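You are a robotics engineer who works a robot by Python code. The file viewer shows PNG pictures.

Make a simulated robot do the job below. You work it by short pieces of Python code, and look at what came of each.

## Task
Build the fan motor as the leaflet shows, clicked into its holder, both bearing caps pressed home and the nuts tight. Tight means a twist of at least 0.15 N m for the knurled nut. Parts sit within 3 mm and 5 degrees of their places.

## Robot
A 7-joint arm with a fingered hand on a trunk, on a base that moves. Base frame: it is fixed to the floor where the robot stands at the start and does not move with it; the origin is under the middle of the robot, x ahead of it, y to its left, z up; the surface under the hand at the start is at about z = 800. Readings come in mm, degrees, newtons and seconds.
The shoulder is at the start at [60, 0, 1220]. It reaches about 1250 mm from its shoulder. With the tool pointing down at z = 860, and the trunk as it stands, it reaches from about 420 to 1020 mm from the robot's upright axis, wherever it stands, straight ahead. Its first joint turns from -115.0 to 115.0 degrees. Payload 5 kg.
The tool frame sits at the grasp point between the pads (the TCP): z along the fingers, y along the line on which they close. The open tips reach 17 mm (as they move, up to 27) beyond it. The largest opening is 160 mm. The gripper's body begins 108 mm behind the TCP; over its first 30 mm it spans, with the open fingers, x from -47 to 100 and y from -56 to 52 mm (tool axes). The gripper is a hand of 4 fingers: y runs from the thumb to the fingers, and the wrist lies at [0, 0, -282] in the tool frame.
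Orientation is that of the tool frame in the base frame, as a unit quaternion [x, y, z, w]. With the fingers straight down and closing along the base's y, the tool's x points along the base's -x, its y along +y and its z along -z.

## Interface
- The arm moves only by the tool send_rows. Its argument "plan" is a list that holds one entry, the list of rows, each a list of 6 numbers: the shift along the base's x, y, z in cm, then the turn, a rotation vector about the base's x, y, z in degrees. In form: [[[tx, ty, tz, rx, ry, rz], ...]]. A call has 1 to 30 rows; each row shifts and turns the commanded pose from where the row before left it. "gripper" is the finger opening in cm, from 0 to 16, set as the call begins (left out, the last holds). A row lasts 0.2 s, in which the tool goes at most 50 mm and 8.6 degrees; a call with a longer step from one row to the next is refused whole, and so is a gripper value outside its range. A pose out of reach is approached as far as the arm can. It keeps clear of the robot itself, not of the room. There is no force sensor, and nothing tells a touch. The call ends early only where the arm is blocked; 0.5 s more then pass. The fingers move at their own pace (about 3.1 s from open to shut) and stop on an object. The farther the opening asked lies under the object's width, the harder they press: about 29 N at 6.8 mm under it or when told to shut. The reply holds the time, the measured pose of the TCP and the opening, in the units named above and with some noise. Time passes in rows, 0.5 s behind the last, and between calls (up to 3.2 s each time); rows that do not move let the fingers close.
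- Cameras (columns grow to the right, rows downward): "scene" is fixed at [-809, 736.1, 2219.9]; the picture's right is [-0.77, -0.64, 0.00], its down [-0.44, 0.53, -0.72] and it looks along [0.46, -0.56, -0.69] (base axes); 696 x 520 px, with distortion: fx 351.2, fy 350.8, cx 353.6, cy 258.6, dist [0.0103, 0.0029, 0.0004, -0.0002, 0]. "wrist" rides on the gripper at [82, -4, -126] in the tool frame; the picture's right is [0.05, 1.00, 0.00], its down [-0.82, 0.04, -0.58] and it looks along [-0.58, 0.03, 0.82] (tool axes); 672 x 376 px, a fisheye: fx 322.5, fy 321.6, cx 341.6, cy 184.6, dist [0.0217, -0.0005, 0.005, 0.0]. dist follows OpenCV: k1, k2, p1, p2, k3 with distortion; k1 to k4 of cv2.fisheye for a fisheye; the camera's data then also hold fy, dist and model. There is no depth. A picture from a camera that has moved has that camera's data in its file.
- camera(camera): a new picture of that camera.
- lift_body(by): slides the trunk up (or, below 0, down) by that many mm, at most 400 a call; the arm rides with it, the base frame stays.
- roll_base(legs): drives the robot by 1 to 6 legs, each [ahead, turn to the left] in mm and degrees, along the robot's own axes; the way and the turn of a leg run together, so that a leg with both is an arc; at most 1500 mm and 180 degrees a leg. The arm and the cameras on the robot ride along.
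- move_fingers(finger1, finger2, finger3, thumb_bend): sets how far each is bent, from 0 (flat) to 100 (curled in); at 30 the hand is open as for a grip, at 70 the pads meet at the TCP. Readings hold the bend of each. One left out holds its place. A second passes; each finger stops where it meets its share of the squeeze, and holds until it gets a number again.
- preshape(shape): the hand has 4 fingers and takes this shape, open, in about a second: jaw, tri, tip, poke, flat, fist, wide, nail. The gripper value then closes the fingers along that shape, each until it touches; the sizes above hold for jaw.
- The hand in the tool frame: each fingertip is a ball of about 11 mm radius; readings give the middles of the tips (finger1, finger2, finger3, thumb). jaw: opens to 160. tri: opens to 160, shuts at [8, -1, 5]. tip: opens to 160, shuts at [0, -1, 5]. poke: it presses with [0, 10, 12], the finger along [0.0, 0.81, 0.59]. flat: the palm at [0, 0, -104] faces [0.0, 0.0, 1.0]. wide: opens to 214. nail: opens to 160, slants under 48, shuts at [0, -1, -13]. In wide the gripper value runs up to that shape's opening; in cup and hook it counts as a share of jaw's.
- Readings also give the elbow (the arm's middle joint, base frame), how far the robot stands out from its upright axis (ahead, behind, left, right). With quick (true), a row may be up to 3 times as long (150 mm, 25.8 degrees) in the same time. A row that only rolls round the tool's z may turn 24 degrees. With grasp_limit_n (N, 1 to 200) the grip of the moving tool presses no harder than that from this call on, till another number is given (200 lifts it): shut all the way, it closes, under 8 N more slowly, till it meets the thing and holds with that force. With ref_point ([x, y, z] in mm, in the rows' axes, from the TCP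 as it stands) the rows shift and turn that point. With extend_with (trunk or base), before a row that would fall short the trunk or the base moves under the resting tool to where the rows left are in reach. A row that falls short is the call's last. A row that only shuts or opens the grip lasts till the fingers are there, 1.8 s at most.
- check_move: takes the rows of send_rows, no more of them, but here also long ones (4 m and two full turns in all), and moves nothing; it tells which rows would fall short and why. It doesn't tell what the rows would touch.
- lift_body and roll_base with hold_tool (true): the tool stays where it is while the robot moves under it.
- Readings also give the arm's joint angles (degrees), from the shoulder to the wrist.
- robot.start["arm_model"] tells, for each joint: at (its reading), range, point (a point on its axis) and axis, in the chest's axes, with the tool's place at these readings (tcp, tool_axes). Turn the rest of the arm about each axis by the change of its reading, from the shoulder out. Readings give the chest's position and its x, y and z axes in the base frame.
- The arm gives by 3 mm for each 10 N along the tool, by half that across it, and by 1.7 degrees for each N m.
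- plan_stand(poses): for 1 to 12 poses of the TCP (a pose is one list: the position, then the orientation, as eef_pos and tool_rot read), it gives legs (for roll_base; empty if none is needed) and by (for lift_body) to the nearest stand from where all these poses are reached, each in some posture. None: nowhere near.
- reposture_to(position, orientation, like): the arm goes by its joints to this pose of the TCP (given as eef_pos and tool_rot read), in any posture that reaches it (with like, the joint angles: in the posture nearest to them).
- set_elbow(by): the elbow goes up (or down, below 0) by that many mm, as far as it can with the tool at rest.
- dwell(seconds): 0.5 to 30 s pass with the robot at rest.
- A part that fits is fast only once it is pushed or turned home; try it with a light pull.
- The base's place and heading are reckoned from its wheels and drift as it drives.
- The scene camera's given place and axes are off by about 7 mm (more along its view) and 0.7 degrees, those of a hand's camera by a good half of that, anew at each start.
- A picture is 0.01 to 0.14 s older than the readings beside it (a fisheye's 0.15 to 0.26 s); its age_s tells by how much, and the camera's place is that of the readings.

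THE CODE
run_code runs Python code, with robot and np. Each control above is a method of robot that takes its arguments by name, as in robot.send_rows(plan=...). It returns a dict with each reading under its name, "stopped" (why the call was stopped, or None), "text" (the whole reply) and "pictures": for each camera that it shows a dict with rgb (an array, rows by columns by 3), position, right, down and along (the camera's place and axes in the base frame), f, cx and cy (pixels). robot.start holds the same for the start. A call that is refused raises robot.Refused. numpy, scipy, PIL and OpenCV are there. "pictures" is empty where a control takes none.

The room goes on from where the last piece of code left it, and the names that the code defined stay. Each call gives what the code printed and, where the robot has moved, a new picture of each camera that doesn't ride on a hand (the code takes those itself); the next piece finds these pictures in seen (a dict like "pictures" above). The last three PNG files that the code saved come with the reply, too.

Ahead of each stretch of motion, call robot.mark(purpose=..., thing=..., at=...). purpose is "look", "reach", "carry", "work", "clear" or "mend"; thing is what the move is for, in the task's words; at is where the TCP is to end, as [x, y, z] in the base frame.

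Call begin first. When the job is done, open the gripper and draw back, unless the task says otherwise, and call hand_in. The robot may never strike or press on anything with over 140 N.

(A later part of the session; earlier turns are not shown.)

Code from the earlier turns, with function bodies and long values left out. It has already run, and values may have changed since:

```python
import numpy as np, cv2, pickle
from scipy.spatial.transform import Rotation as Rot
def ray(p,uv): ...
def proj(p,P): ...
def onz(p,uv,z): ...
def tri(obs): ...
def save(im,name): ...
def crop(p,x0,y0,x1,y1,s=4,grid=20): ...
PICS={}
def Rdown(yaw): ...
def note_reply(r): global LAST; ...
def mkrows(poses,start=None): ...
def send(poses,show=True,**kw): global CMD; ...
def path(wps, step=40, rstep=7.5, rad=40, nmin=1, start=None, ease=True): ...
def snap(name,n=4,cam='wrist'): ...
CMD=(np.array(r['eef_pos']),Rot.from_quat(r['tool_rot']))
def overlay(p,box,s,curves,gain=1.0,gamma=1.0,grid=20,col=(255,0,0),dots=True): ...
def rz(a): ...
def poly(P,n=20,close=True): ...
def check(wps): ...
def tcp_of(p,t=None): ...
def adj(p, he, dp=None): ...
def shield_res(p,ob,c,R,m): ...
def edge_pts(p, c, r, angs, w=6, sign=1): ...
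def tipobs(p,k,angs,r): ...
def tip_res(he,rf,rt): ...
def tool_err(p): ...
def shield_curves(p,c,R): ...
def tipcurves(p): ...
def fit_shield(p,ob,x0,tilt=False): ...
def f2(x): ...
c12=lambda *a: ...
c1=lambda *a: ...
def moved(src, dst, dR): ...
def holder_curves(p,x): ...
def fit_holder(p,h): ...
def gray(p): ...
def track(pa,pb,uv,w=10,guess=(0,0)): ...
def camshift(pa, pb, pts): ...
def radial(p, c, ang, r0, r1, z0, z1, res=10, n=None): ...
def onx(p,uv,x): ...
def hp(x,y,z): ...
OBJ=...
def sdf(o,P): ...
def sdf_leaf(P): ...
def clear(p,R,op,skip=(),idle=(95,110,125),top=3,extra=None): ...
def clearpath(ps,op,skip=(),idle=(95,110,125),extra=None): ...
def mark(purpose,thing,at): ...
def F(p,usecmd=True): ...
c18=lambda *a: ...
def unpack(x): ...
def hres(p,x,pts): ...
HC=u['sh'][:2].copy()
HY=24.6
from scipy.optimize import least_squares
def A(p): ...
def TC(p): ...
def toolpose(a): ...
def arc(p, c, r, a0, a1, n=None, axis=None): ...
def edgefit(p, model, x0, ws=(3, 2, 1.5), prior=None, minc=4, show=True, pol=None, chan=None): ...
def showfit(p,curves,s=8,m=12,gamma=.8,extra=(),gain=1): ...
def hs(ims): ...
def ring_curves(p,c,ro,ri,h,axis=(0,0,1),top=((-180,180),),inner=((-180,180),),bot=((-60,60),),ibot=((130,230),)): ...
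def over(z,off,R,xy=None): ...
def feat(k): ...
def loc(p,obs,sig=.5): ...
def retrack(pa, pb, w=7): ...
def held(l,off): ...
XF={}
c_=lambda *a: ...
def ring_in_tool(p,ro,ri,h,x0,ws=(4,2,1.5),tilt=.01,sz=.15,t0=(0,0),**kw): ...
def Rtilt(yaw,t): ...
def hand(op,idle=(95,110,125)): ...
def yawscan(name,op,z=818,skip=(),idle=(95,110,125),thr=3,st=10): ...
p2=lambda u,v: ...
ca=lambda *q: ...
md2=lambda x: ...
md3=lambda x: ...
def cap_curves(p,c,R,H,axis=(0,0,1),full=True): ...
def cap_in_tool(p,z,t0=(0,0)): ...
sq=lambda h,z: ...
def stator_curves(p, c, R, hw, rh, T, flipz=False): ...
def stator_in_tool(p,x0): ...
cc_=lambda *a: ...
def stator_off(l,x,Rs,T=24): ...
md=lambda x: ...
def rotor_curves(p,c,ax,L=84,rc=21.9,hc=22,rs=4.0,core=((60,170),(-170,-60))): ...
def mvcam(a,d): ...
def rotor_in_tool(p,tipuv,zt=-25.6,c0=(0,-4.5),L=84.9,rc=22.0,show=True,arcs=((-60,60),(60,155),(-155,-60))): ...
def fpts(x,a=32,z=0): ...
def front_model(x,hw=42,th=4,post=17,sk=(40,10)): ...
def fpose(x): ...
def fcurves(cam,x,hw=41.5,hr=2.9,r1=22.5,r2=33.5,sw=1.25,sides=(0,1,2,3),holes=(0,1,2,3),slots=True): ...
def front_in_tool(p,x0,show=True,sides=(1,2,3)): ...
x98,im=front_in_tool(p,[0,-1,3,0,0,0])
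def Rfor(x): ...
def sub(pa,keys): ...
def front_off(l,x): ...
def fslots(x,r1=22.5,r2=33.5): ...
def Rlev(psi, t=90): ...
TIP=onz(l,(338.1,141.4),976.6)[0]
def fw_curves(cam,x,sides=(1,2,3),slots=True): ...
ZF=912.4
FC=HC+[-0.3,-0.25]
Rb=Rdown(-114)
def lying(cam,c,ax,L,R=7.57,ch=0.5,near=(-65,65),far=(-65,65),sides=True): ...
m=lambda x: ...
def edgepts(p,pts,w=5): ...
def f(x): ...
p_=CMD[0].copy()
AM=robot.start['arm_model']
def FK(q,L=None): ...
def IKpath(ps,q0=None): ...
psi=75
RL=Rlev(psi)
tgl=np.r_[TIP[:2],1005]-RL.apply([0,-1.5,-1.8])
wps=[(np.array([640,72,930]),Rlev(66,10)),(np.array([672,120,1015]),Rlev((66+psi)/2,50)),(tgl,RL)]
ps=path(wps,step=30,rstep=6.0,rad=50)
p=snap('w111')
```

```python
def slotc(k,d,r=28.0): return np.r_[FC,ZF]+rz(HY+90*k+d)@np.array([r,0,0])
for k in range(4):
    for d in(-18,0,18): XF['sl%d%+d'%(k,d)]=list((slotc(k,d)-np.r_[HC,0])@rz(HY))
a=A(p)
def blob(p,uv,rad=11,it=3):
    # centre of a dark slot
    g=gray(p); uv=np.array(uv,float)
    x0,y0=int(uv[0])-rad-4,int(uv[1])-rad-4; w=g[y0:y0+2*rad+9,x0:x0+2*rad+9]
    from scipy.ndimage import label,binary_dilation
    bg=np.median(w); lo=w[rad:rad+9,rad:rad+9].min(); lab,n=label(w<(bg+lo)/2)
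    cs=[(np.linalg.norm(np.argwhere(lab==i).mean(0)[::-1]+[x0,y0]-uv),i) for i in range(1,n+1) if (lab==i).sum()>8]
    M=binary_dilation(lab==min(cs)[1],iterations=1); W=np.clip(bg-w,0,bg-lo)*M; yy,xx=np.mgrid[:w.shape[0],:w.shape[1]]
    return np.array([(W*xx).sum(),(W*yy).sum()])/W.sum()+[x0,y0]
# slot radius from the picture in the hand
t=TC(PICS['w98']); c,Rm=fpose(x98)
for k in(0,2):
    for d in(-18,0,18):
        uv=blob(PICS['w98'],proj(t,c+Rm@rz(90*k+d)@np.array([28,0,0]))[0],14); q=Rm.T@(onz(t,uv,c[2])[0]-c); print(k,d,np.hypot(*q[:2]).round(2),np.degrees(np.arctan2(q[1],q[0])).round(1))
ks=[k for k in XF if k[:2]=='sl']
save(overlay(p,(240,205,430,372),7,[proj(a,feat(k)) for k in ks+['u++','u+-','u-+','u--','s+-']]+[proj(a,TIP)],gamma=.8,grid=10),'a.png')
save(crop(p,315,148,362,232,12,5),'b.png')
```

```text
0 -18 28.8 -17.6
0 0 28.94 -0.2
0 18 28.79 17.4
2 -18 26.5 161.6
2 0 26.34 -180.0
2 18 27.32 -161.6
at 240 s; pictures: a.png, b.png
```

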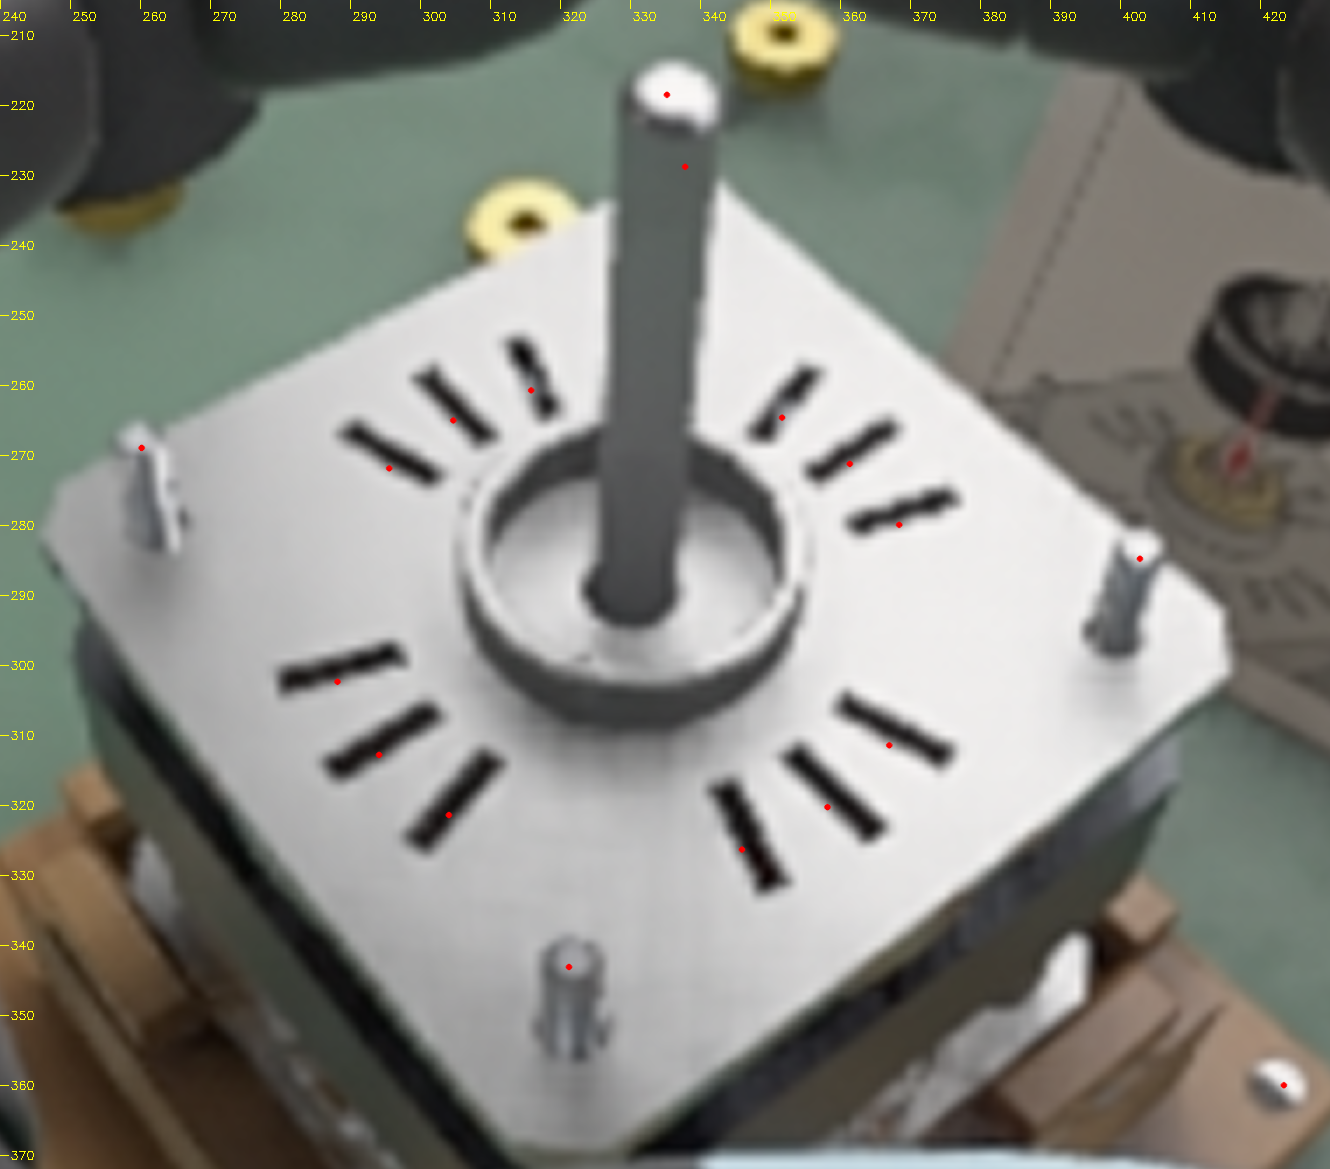

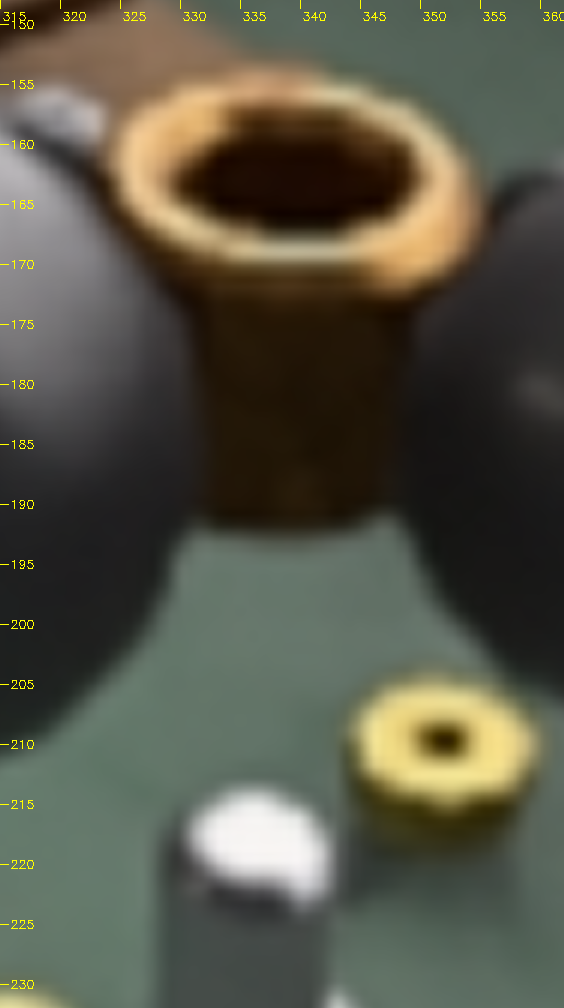

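```python
for k in range(4):
    for d in(-18,0,18): XF['sl%d%+d'%(k,d)]=list((slotc(k,d,28.2)-np.r_[HC,0])@rz(HY))
obs={k:blob(p,proj(a,feat(k))[0]+[0,-1.5]) for k in ks}
obs.update({'u-+':(259.6,267.8),'u+-':(402.7,283.3),'u--':(321.4,341.8),'s+-':(422.4,359.8)})
l=loc(p,obs); print('tip px',proj(l,TIP), 'tip from picture',onz(l,(335.8,217.7),976.6)[0][:2]-HC)
t=TC(p)
def bush_level(p,z):
    t=TC(p)
    m=lambda x:[arc(t,[x[0]+6,x[1],z],7.1,130,230,axis=[1,0,0]),arc(t,[x[0]+6,x[1],z],4.3,-180,180,24,axis=[1,0,0]),arc(t,[x[0]-6,x[1],z],7.1,-25,25,axis=[1,0,0])]
    return m
th=np.radians(np.linspace(0,360,37)); cz=lambda x0,y0,z0,r:np.c_[x0+0*th,y0+r*np.sin(th),z0+r*np.cos(th)]
for z in(-1.5,-2.2,-3):
    m=lambda x:[cz(x[0]+6,x[1],z,7.1)[:9],cz(x[0]+6,x[1],z,7.1)[28:],cz(x[0]-6,x[1],z,7.1)[15:22]]
    x=edgefit(t,m,[0,-1.2],ws=(3,1.5),chan=[.75,-.6,-.2],minc=1.5); B=np.array([x[0]-6,x[1],z]); e,Rt=toolpose(l); print(z,'bottom',B.round(2),'from tip',(e+Rt.apply(B)-TIP).round(2),Rt.inv().apply(TIP-e).round(2))
    if z==-2.2: BB=B; save(showfit(t,m(x)+[cz(x[0]+6,x[1],z,4.2)],14),'a.png')
print(Rt.as_matrix().round(3))
```

```text
loc [-0.72 -1.02 -0.45 -0.02 -0.14 -0.03] res {'sl0-18': [0.0, 0.1], 'sl0+0': [0.2, -0.0], 'sl0+18': [0.1, 0.2], 'sl1-18': [-0.1, 0.0], 'sl1+0': [-0.1, 0.0], 'sl1+18': [-0.1, 0.1], 'sl2-18': [0.0, 0.1], 'sl2+0': [-0.1, 0.0], 'sl2+18': [-0.5, 0.2], 'sl3-18': [-0.4, 0.2], 'sl3+0': [-0.4, 0.3], 'sl3+18': [-0.2, 0.3], 'u-+': [1.1, -0.8], 'u+-': [0.3, -0.4], 'u--': [0.4, -1.0], 's+-': [0.8, -1.1]}
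tip px [[335.96525505 216.35195457]] tip from picture [ 0.28462304 -0.97000186]
fit [-0.28 -1.38] sd [0.06 0.09] used 20/25 rms 0.50
-1.5 bottom [-6.28 -1.38 -1.5 ] from tip [-0.45 -0.14 21.54] [-27.83  -1.09  -1.22]
fit [ 0.19 -1.43] sd [0.06 0.09] used 20/25 rms 0.44
-2.2 bottom [-5.81 -1.43 -2.2 ] from tip [-0.68 -0.8  22.02] [-27.83  -1.09  -1.22]
fit [ 0.76 -1.55] sd [0.08 0.13] used 20/25 rms 0.43
-3 bottom [-5.24 -1.55 -3.  ] from tip [-1.01 -1.54 22.59] [-27.83  -1.09  -1.22]
[[-0.005  0.966  0.258]
 [ 0.003 -0.258  0.966]
 [ 1.     0.005 -0.001]]
at 240 s; pictures: a.png
```

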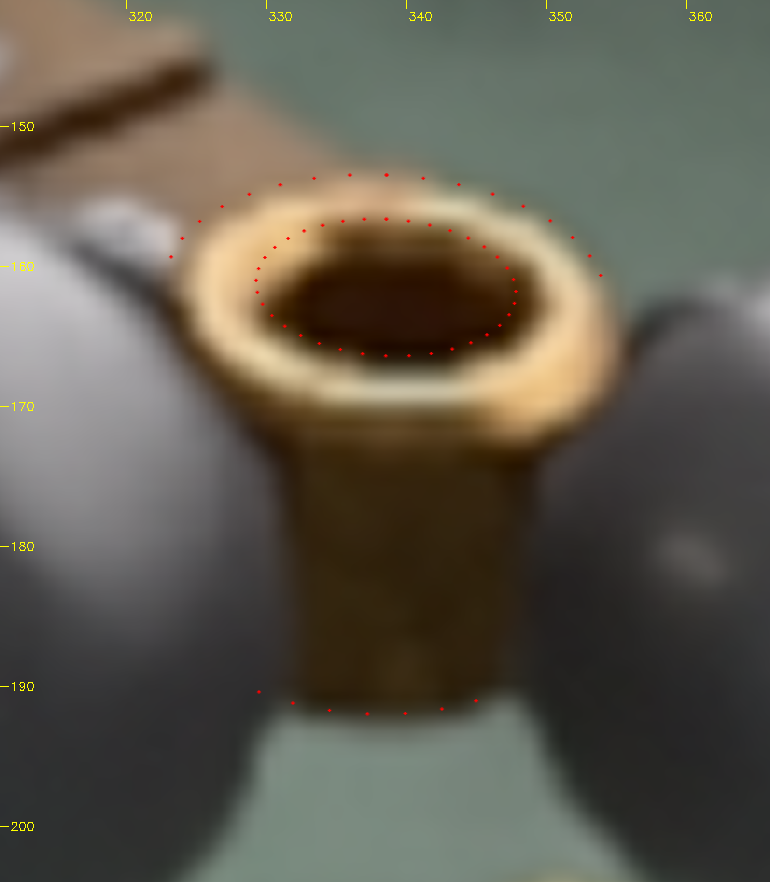

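```python
X,res=tri([(l,(335.8,217.7)),(PICS['w105']['loc'],(338.1,141.4))]); print(X-np.r_[HC,0],res); TIP=X.copy()
def on_plane(cam,uv,k,val):
    d=ray(cam,uv)[0]; o=cam['position']; return o+d*(val-o[k])/d[k]
for z in(-1.5,-2.2,-3):
    top=on_plane(t,(339.2,162.7),2,z); bn=on_plane(t,(338.3,192.4),2,z-7.1); print(z,top.round(2),bn.round(2))
top=on_plane(t,(339.2,162.7),2,-2.2); BB=top-[11.3,0.1,0]
print('tip in tool',Rt.inv().apply(TIP-e).round(2),'bush bottom',BB.round(2),'from tip',(e+Rt.apply(BB)-TIP).round(2))
```

```text
[  0.42029107  -0.17853973 975.94015684] [array([-0.2, -0.1]), array([ 0.2, -0.1])]
-1.5 [ 5.06 -1.07 -1.5 ] [-6.57 -0.89 -8.6 ]
-2.2 [ 5.5  -1.09 -2.2 ] [-6.04 -0.92 -9.3 ]
-3 [ 6.   -1.12 -3.  ] [ -5.43  -0.95 -10.1 ]
tip in tool [-28.49  -1.24  -1.47] bush bottom [-5.8  -1.19 -2.2 ] from tip [-0.25 -0.65 22.69]
at 240 s; pictures: none, as the robot has not moved
```

```python
p_=CMD[0]+[0.2,0.5,0]
r=send([(p_+[0,0,-d],RL) for d in(4,11,16,18.5,18.5)])
p=snap('w112'); save(crop(p,290,140,390,260,8,10),'a.png')
def reslot(p,extra={}):
    a=A(p); o={}
    for k in [k for k in XF if k[:2]=='sl']:
        try:
            g=proj(a,feat(k))[0]; u=blob(p,g); 
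            if np.linalg.norm(u-g)<5: o[k]=u
        except Exception: pass
    o.update(extra); return loc(p,o)
l=reslot(p); e,Rt=toolpose(l); print('from tip',(e+Rt.apply(BB)-TIP).round(2), track(PICS['w111'],p,(339.2,163),10))
```

```text
t 241.1 pos [716.3, 197.4, 985.2] err [ 0.4  1.7 -1.3] rerr [-0.08 -0.16  0.12] grip 5.3 stop None q [88.9, 65.1, 30.5, 122.1, 70.4, 62.9, -84.5]
loc [ 0.   -1.1   2.25  0.02 -0.02 -0.12] res {'sl0-18': [0.3, -0.0], 'sl0+0': [0.3, -0.3], 'sl0+18': [0.2, -0.1], 'sl1-18': [0.0, 0.1], 'sl1+0': [-0.0, -0.0], 'sl1+18': [-0.1, 0.0], 'sl2-18': [0.1, 0.1], 'sl2+0': [0.1, -0.1], 'sl2+18': [-0.2, -0.1], 'sl3-18': [-0.2, 0.1], 'sl3+0': [-0.2, 0.1], 'sl3+18': [-0.1, 0.1]}
from tip [0.59 0.07 6.1 ] (array([338.50858, 163.0052 ], dtype=float32), 0.9536604963550109)
at 241 s; pictures: scene, a.png
```

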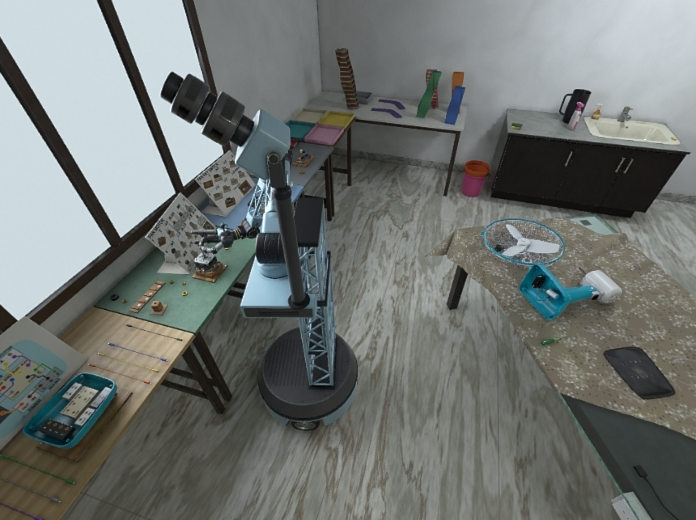

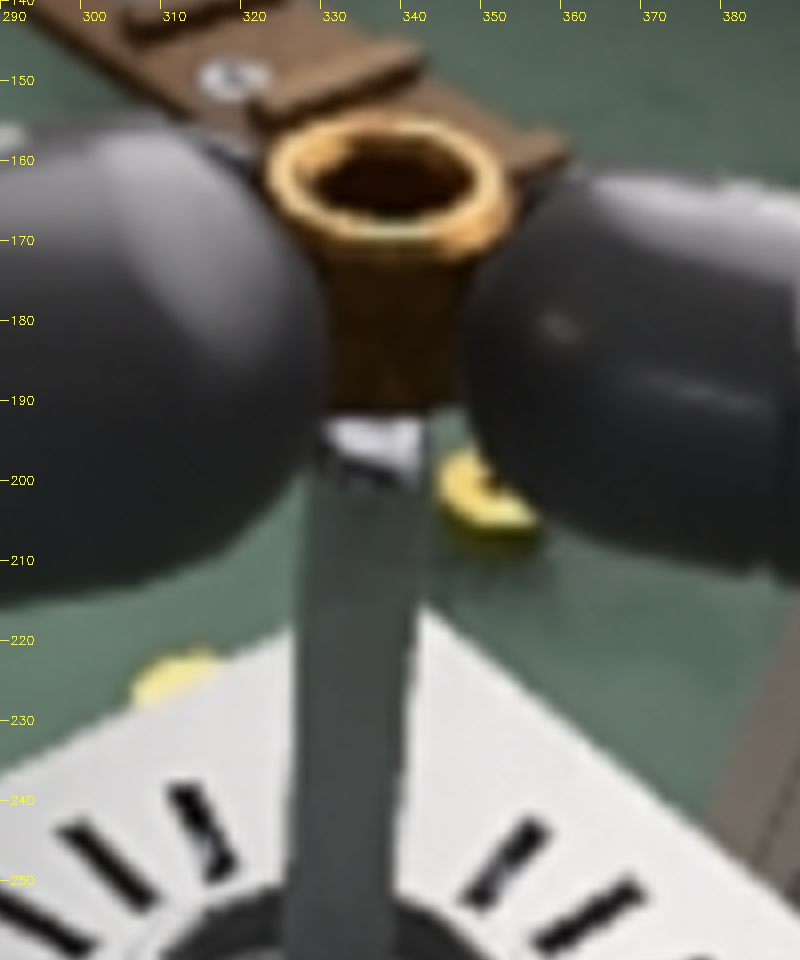

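```python
XF['tip']=list((TIP-np.r_[HC,0])@rz(HY))
pa=PICS['w111']; ex={}
for k in('u-+','u+-','u--','s+-'):
    g=proj(A(p),feat(k))[0]-proj(A(pa),feat(k))[0]; q,cc=track(pa,p,pa['obs'][k],6,g); print(k,q,cc); ex[k]=q
q,cc=track(pa,p,(336,223.5),4,(0.3,-23.5)); print(q,cc)
ex['tip']=np.array([335.8,217.7])+(q-[336,223.5])+[0,-0.2]
l=reslot(p,ex); e,Rt=toolpose(l); BB2=BB+[0,-0.3,0]; print('from tip',(e+Rt.apply(BB2)-TIP).round(2))
o=dict(pa['obs']); o['tip']=(335.8,217.7); l1=loc(pa,o); e,Rt=toolpose(l1); print('w111 from tip',(e+Rt.apply(BB)-TIP).round(2))
```

```text
u-+ [255.35246 252.10606] 0.9770917302038296
u+- [399.95428 286.77582] 0.6047471432446744
u-- [320.9208  330.75452] 0.8520639697047955
s+- [426.8707 353.345 ] 0.99228622454235
[336.27725 199.37206] 0.9953061398400587
loc [-0.06 -0.94  2.26 -0.02 -0.16 -0.07] res {'sl0-18': [0.2, 0.2], 'sl0+0': [0.2, -0.0], 'sl0+18': [0.1, 0.1], 'sl1-18': [-0.1, 0.2], 'sl1+0': [-0.2, 0.0], 'sl1+18': [-0.2, 0.1], 'sl2-18': [-0.1, 0.2], 'sl2+0': [-0.1, 0.0], 'sl2+18': [-0.4, 0.1], 'sl3-18': [-0.4, 0.3], 'sl3+0': [-0.4, 0.4], 'sl3+18': [-0.3, 0.4], 'u-+': [1.1, -1.2], 'u+-': [7.8, -19.2], 'u--': [0.1, -2.7], 's+-': [0.7, -1.1], 'tip': [0.1, 0.1]}
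from tip [0.25 0.3  6.1 ]
loc [-0.78 -1.01 -0.42 -0.04 -0.18 -0.04] res {'sl0-18': [0.0, 0.2], 'sl0+0': [0.2, -0.0], 'sl0+18': [0.1, 0.2], 'sl1-18': [-0.1, 0.0], 'sl1+0': [-0.1, 0.0], 'sl1+18': [-0.1, 0.1], 'sl2-18': [0.1, 0.1], 'sl2+0': [-0.1, 0.0], 'sl2+18': [-0.5, 0.2], 'sl3-18': [-0.4, 0.2], 'sl3+0': [-0.4, 0.3], 'sl3+18': [-0.2, 0.3], 'u-+': [1.1, -0.8], 'u+-': [0.3, -0.3], 'u--': [0.4, -1.0], 's+-': [0.7, -1.1], 'tip': [-0.1, -0.1]}
w111 from tip [-0.31 -0.65 22.72]
at 241 s; pictures: none, as the robot has not moved
```

```python
p_=CMD[0]+[-0.15,-0.15,0]
r=send([(p_+[0,0,-d],RL) for d in(2.5,5,7,9,11,13,13)])
p=snap('w113'); save(hs([crop(PICS[n],295,140,385,240,7,10) for n in('w112','w113')]),'a.png')
l=reslot(p); e,Rt=toolpose(l); print('from tip',(e+Rt.apply(BB2)-TIP).round(2), track(PICS['w112'],p,(338.5,163),10))
```

```text
t 242.6 pos [716.1, 196.6, 973.0] err [ 0.3  1.  -0.5] rerr [-0.14 -0.21  0.05] grip 5.3 stop None q [88.7, 66.6, 30.0, 121.2, 70.0, 62.7, -85.1]
loc [-0.3  -1.04  1.54 -0.02 -0.   -0.15] res {'sl0-18': [0.4, -0.2], 'sl0+0': [0.2, -0.2], 'sl0+18': [-0.1, 0.1], 'sl1-18': [0.3, 0.5], 'sl1+0': [0.1, -0.0], 'sl1+18': [-0.2, -0.2], 'sl2-18': [0.1, 0.0], 'sl2+0': [-0.1, 0.0], 'sl2+18': [-0.2, -0.1], 'sl3-18': [-0.2, -0.0], 'sl3+0': [-0.1, 0.1], 'sl3+18': [0.0, 0.1]}
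from tip [ 0.29 -0.07 -7.46] (array([338.34088, 162.96112], dtype=float32), 0.9739025038127825)
at 243 s; pictures: scene, a.png
```

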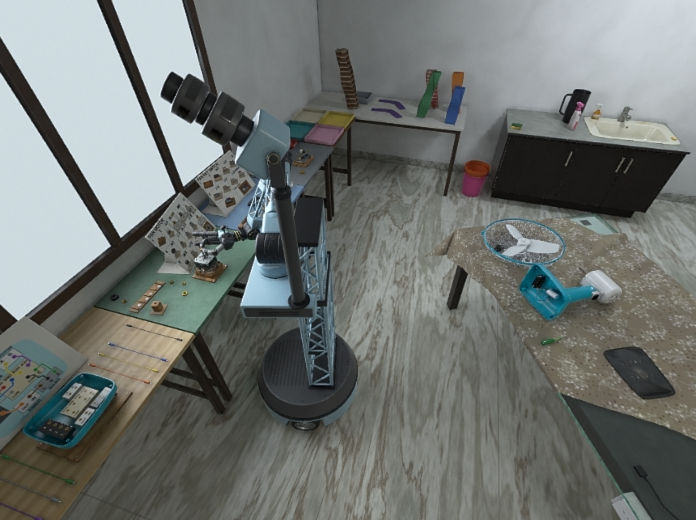

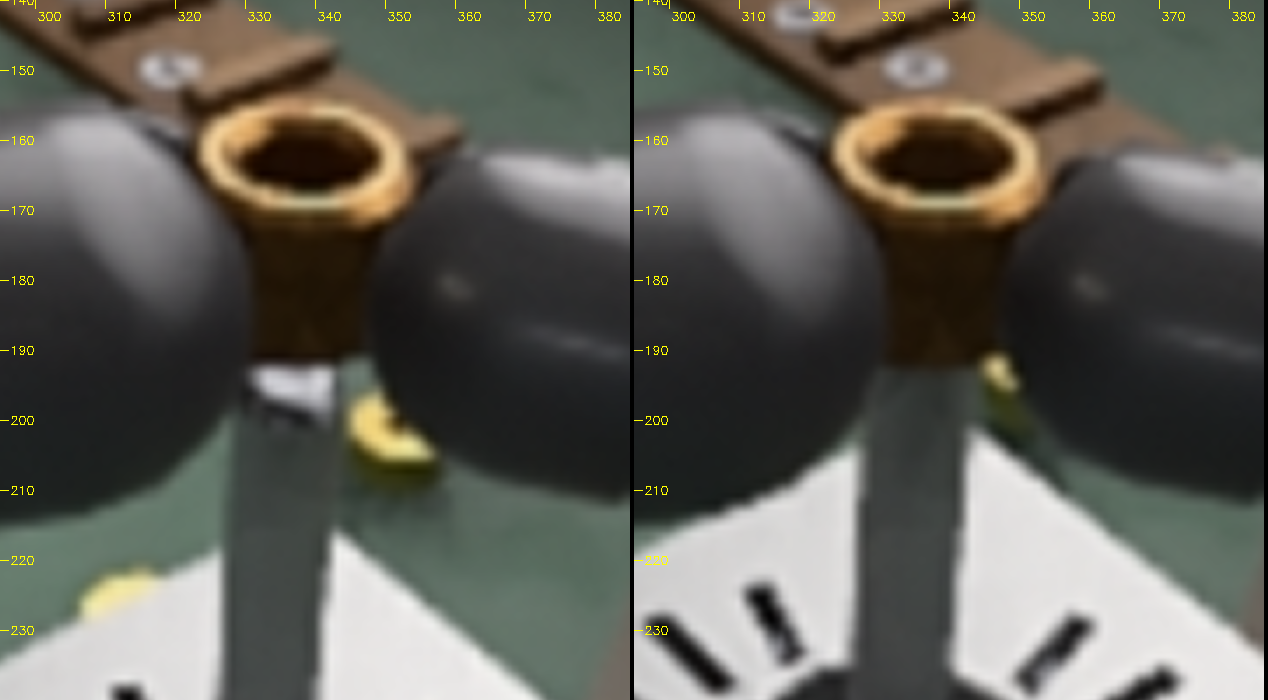

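```python
print(clear(CMD[0]+[0,0,-20],RL,32,skip=('shaft',),idle=(95,125)))
p_=CMD[0].copy()
r=send([(p_+[0,0,-d],RL) for d in(4,10,16,20)])
p_=CMD[0].copy(); back=RL.apply([0,0,-1])
mark('clear','bronze bush',p_+back*30+[0,0,10])
r=send([(p_,RL)]*3+[(p_+back*d+[0,0,d/3],RL) for d in(6,18,30,30)],gripper=3.2)
p=snap('w114'); save(crop(p,240,130,440,330,6,10),'a.png')
yawscan('feltB',32,807,idle=(100,125),thr=2)
```

```text
[(16.0, 'stud2'), (17.9, 'stud1'), (24.0, 'fseat')]
t 243.7 pos [715.1, 196.7, 953.7] err [-0.7  1.1  0.2] rerr [-0.08 -0.16  0.12] grip 5.3 stop None q [88.3, 68.9, 29.2, 120.0, 69.5, 62.5, -86.1]
t 246.8 pos [708.1, 166.5, 962.0] err [ 0.1 -0.1 -1.5] rerr [-0.06 -0.05  0.  ] grip 31.0 stop None q [90.3, 66.9, 27.9, 120.2, 66.9, 64.7, -84.2]
feltB [(-300, 6.1, 'nutB'), (-290, 6.8, 'nutB'), (-280, 10.4, 'nutB'), (-270, 16.4, 'nutB'), (-260, 23.8, 'nutB'), (-250, 31.8, 'nutB'), (-240, 39.5, 'nutB'), (-230, 42.6, 'hbase'), (-220, 23.8, 'hbase'), (-210, 9.3, 'hbase'), (-120, 3.7, 'hbase'), (-110, 2.1, 'nutC'), (-90, 5.5, 'nutC'), (-60, 7.6, 'nutC'), (-50, 17.2, 'tray'), (-40, 15.8, 'standbase'), (0, 2.3, 'standpost'), (40, 13.7, 'nutB'), (50, 8.6, 'nutB'), (60, 6.1, 'nutB'), (70, 6.8, 'nutB'), (80, 10.4, 'nutB'), (90, 16.4, 'nutB'), (100, 23.8, 'nutB')]
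at 247 s; pictures: scene, a.png
```

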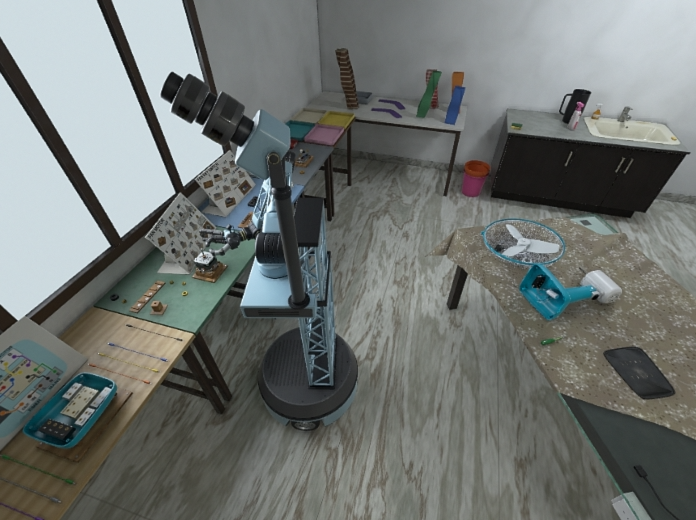

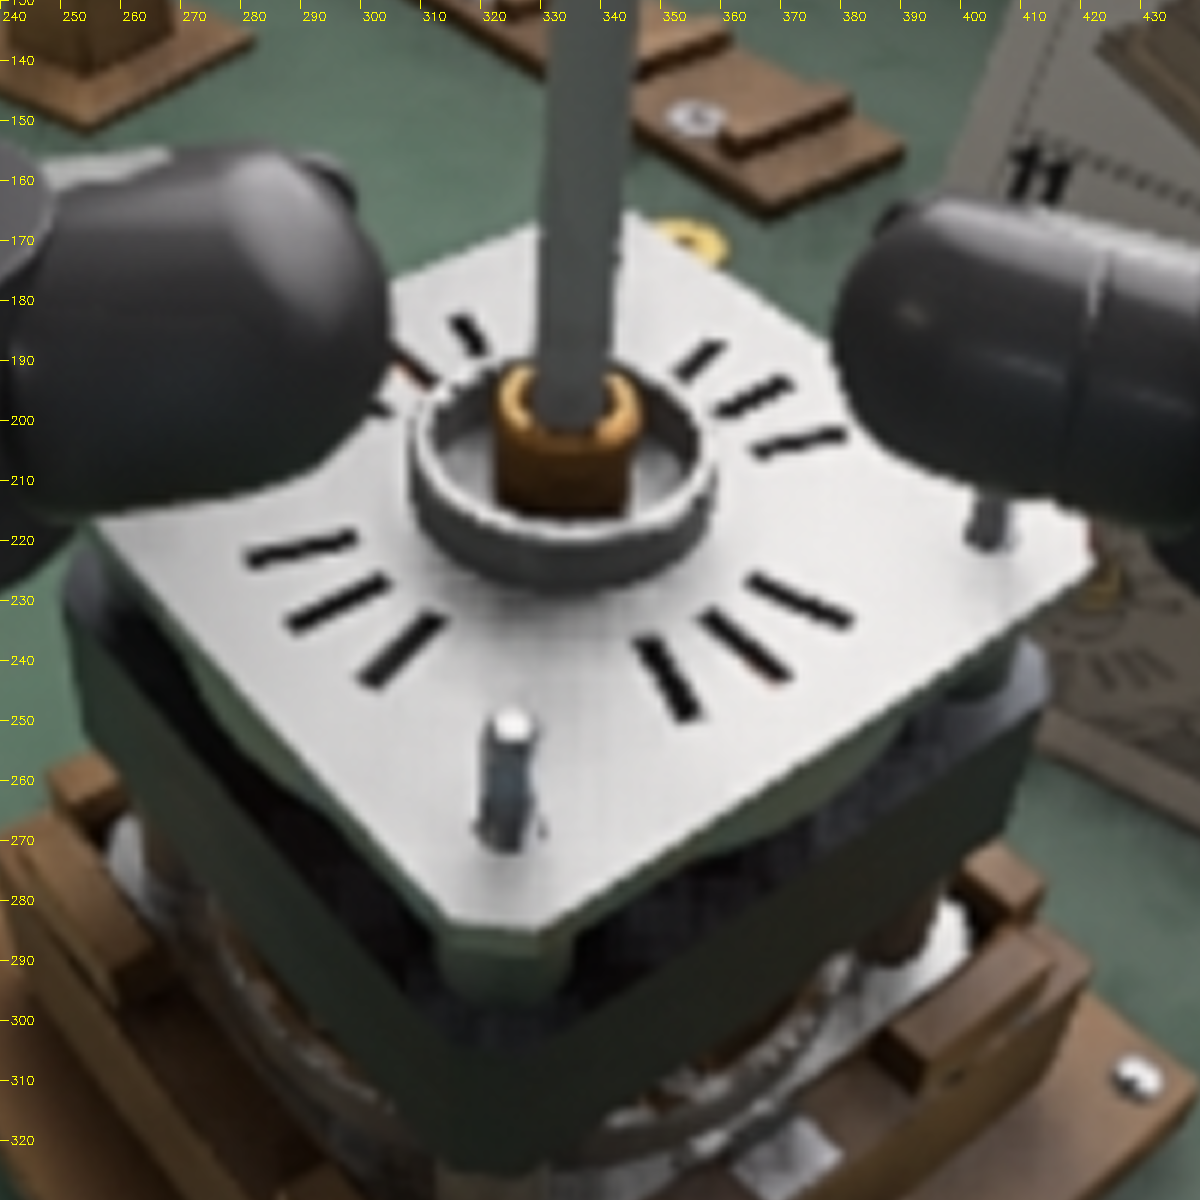

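```python
Rk=Rdown(-55); tgk=np.array([667.5,375,845])-Rk.apply([0,-1.4,0])-[0.3,1,0]
wps=[(np.array([688,150,1012]),Rlev(78,68)),(np.array([660,260,1025]),Rlev(100,22)),(np.r_[tgk[:2],935],Rk),(tgk,Rk)]
ps=path(wps,step=38,rstep=7,rad=50); print(len(ps),clearpath(ps,32,idle=(125,)))
for q,er,pts in IKpath(ps)[::2]: print(q.round(0),round(er,1),'elbow',pts[3].round(0),'wrist',pts[5].round(0))
print(robot.check_move(plan=[mkrows(ps)])['text'])
print(clear(np.r_[HC,918],Rdown(-65.4),20,skip=('shaft','fseat','fplate'),idle=(95,125),top=5))
```

```text
19 [(31.2, 'shaft'), (35.2, 'feltB'), (36.5, 'stud0'), (46.0, 'nutC'), (47.2, 'tray')]
[ 90.  64.  28. 122.  67.  63. -83.] 0.0 elbow [ 502. -249. 1408.] wrist [ 634. -108.  987.]
[ 88.  51.  26. 127.  66.  56. -77.] 0.0 elbow [ 479. -196. 1508.] wrist [ 633. -105. 1081.]
[ 82.  41.  25. 129.  64.  49. -70.] 0.0 elbow [ 464. -130. 1573.] wrist [ 644.  -68. 1151.]
[ 74.  33.  24. 130.  57.  43. -61.] 0.0 elbow [ 451.  -62. 1616.] wrist [ 659.  -12. 1206.]
[ 62.  27.  21. 129.  48.  37. -48.] 0.0 elbow [ 438.    8. 1645.] wrist [ 671.   62. 1249.]
[ 47.  25.  14. 128.  33.  34. -31.] 0.0 elbow [ 429.   74. 1657.] wrist [ 681.  144. 1275.]
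[ 32.  26.   9. 125.  21.  30. -21.] 0.0 elbow [ 440.  135. 1649.] wrist [ 680.  235. 1266.]
[ 17.  31.   2. 122.   9.  27. -12.] 0.0 elbow [ 452.  211. 1626.] wrist [ 675.  324. 1236.]
[  8.  38.  -3. 119.   4.  23.  -8.] 0.0 elbow [ 471.  271. 1588.] wrist [ 668.  374. 1182.]
[  9.  44.  -2. 118.   4.  18.  -8.] 0.0 elbow [ 504.  289. 1551.] wrist [ 668.  375. 1127.]
every row is in reach
fingertips at the last pose, as now bent (base frame): [[753.0, 473.0, 859.0], [689.0, 391.0, 855.0], [787.0, 423.0, 859.0], [645.0, 359.0, 857.0]]
[(12.5, 'coil'), (16.3, 'stud0'), (16.3, 'stud1'), (18.4, 'stud2'), (18.4, 'stud3')]
at 247 s; pictures: scene
```

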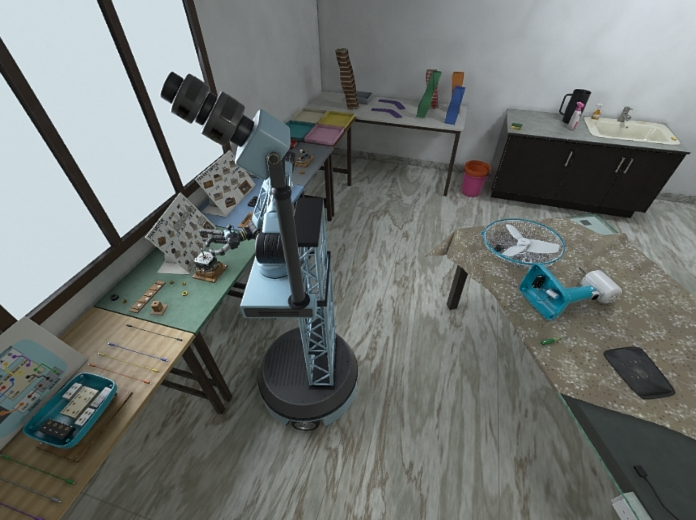

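```python
mark('reach','felt ring',[tgk[0],tgk[1],806.5])
r=send(ps+[ps[-1]]*2)
p=snap('w115'); save(crop(p,160,0,600,280,3,20),'a.png')
a=A(p); e,Rt=toolpose(a)
m=lambda x:[arc(a,[x[0],x[1],x[2]],12.85,-180,180),arc(a,[x[0],x[1],x[2]],7.97,-180,180,30),arc(a,[x[0],x[1],800],12.85,-55,55)]
x=edgefit(a,m,[667.5,375,809.6],ws=(5,2,1.5)); save(showfit(a,m(x),10),'b.png'); print(Rt.inv().apply(x[:3]-e))
```

```text
t 251.2 pos [668.4, 376.9, 844.9] err [ 0.1  2.1 -0.1] rerr [-0.2   0.11  0.13] grip 31.0 stop None q [11.8, 43.9, 2.0, 117.7, -4.6, 18.6, -0.3]
fit [667.35 373.08 809.04] sd [0.06 0.06 0.16] used 108/108 rms 0.43
[-2.05100924 -2.35635082 35.83769799]
at 251 s; pictures: scene, a.png, b.png
```

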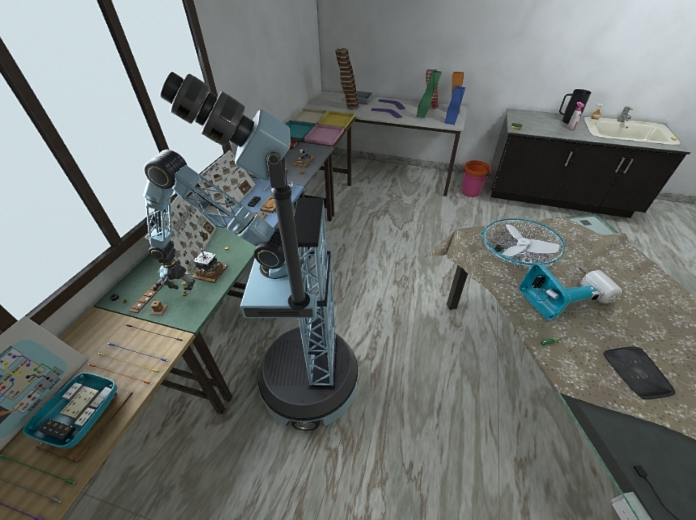

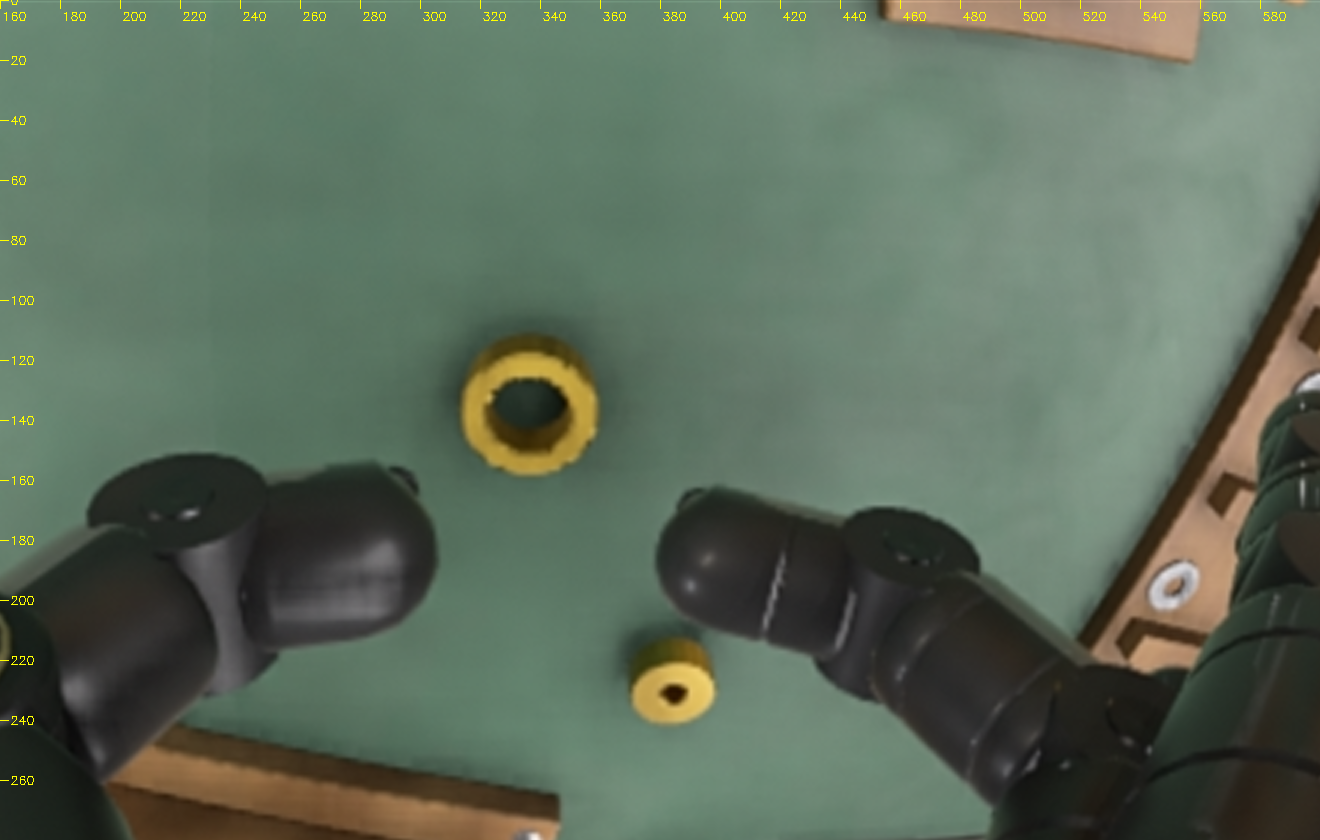

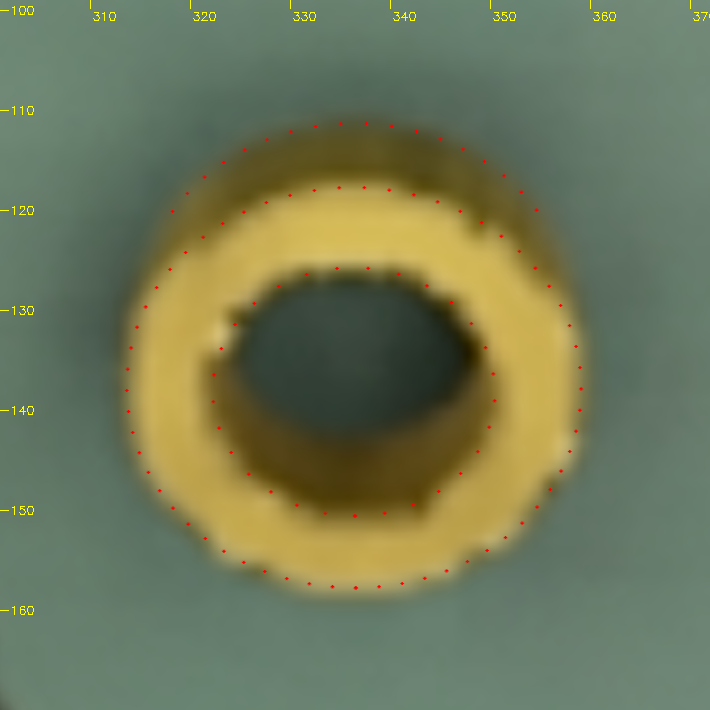

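```python
tg=CMD[0]+Rk.apply([-1.7,-0.8,0]); tg[2]=806.3
ps=path([(tg,Rk)],step=14); r=send(ps+[ps[-1]])
p=snap('w116'); t=TC(p); e,Rt=toolpose(A(p))
m=lambda x:[arc(t,[x[0],x[1],x[2]],12.85,-180,180,axis=[0,0,-1]),arc(t,[x[0],x[1],x[2]],7.97,-180,180,30,axis=[0,0,-1]),arc(t,[x[0],x[1],x[2]+9.3],12.85,-55,55,axis=[0,0,-1])]
x=edgefit(t,m,[0,-1.4,-3.5],ws=(5,2,1.5)); save(hs([showfit(t,m(x),8),crop(p,270,120,410,220,5,10)]),'a.png'); print(e)
```

```text
t 252.7 pos [668.0, 373.8, 805.3] err [-0.7  0.8 -1. ] rerr [-0.2   0.11  0.13] grip 31.0 stop None q [11.7, 48.2, 1.6, 116.7, -4.8, 15.3, -0.3]
fit [ 0.58 -0.38 -3.27] sd [0.18 0.04 0.28] used 107/108 rms 0.40
[667.71997971 373.89057071 805.05391342]
at 253 s; pictures: scene, a.png
```

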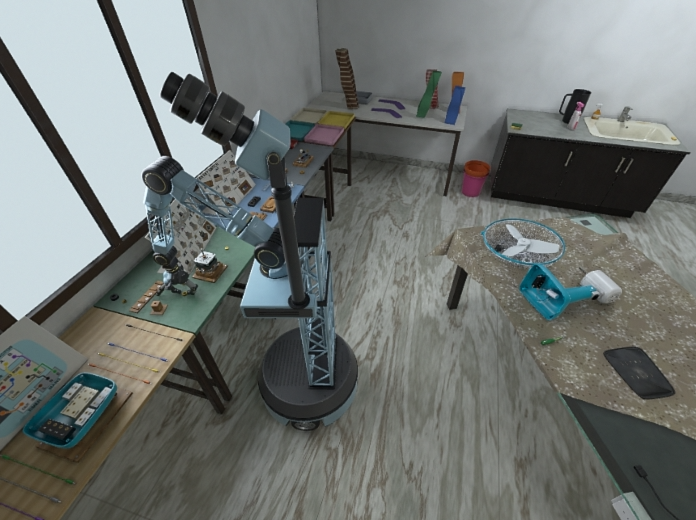

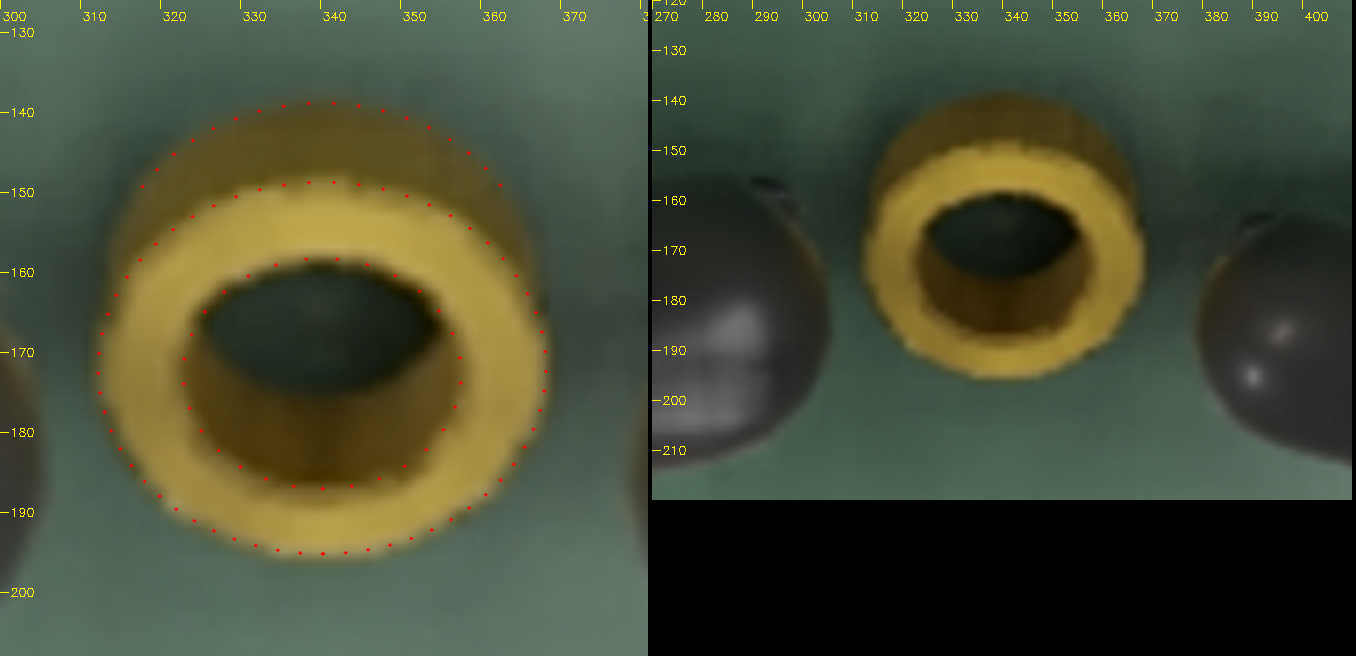

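```python
r=send([(tg,Rk)]*4,gripper=0,grasp_limit_n=5)
p=snap('w117',2)
OBJ.pop('feltB',None)
Rm_=Rdown(-65.4); p_=CMD[0].copy()
tgh=np.r_[HC+[0.1,-0.2],0]-Rm_.apply([0.5,-1.4,0])-np.array([0.2,1.2,0]); tgh[2]=993
lift=[(p_+[0,0,d],Rk) for d in(5,14,28)]
wps=[(np.array([672,362,930]),Rk),(np.array([690,290,1012]),Rdown(-61)),(np.r_[tgh[:2],1004],Rm_),(tgh,Rm_)]
ps=lift+path(wps,step=40,rstep=6,rad=45,start=lift[-1]); print(len(ps),clearpath(ps[3:],16,idle=(95,110),extra=np.array([[0,-1.4,0,6],[8,-1.4,1,5],[-8,-1.4,1,5]])))
mark('carry','felt ring',[tgh[0],tgh[1],921])
r=send(ps+[ps[-1]]*2)
p=snap('w118'); save(crop(p,240,0,440,230,5,10),'a.png')
```

```text
t 254.6 pos [669.1, 375.3, 805.9] err [ 0.4  2.3 -0.4] rerr [ 0.2  -0.36  0.23] grip 16.8 stop None q [11.7, 48.0, 1.5, 117.0, -4.8, 14.7, -0.3]
12 [(9.0, 'shaft'), (32.3, 'nutC'), (52.3, 'tray'), (56.4, 'nutB'), (58.4, 'standbase')]
t 257.8 pos [713.6, 193.3, 992.6] err [-1.   0.7 -0.4] rerr [-0.16 -0.03  0.05] grip 16.8 stop None q [30.2, 26.9, 0.6, 121.8, -0.6, 31.3, -12.9]
at 258 s; pictures: scene, a.png
```

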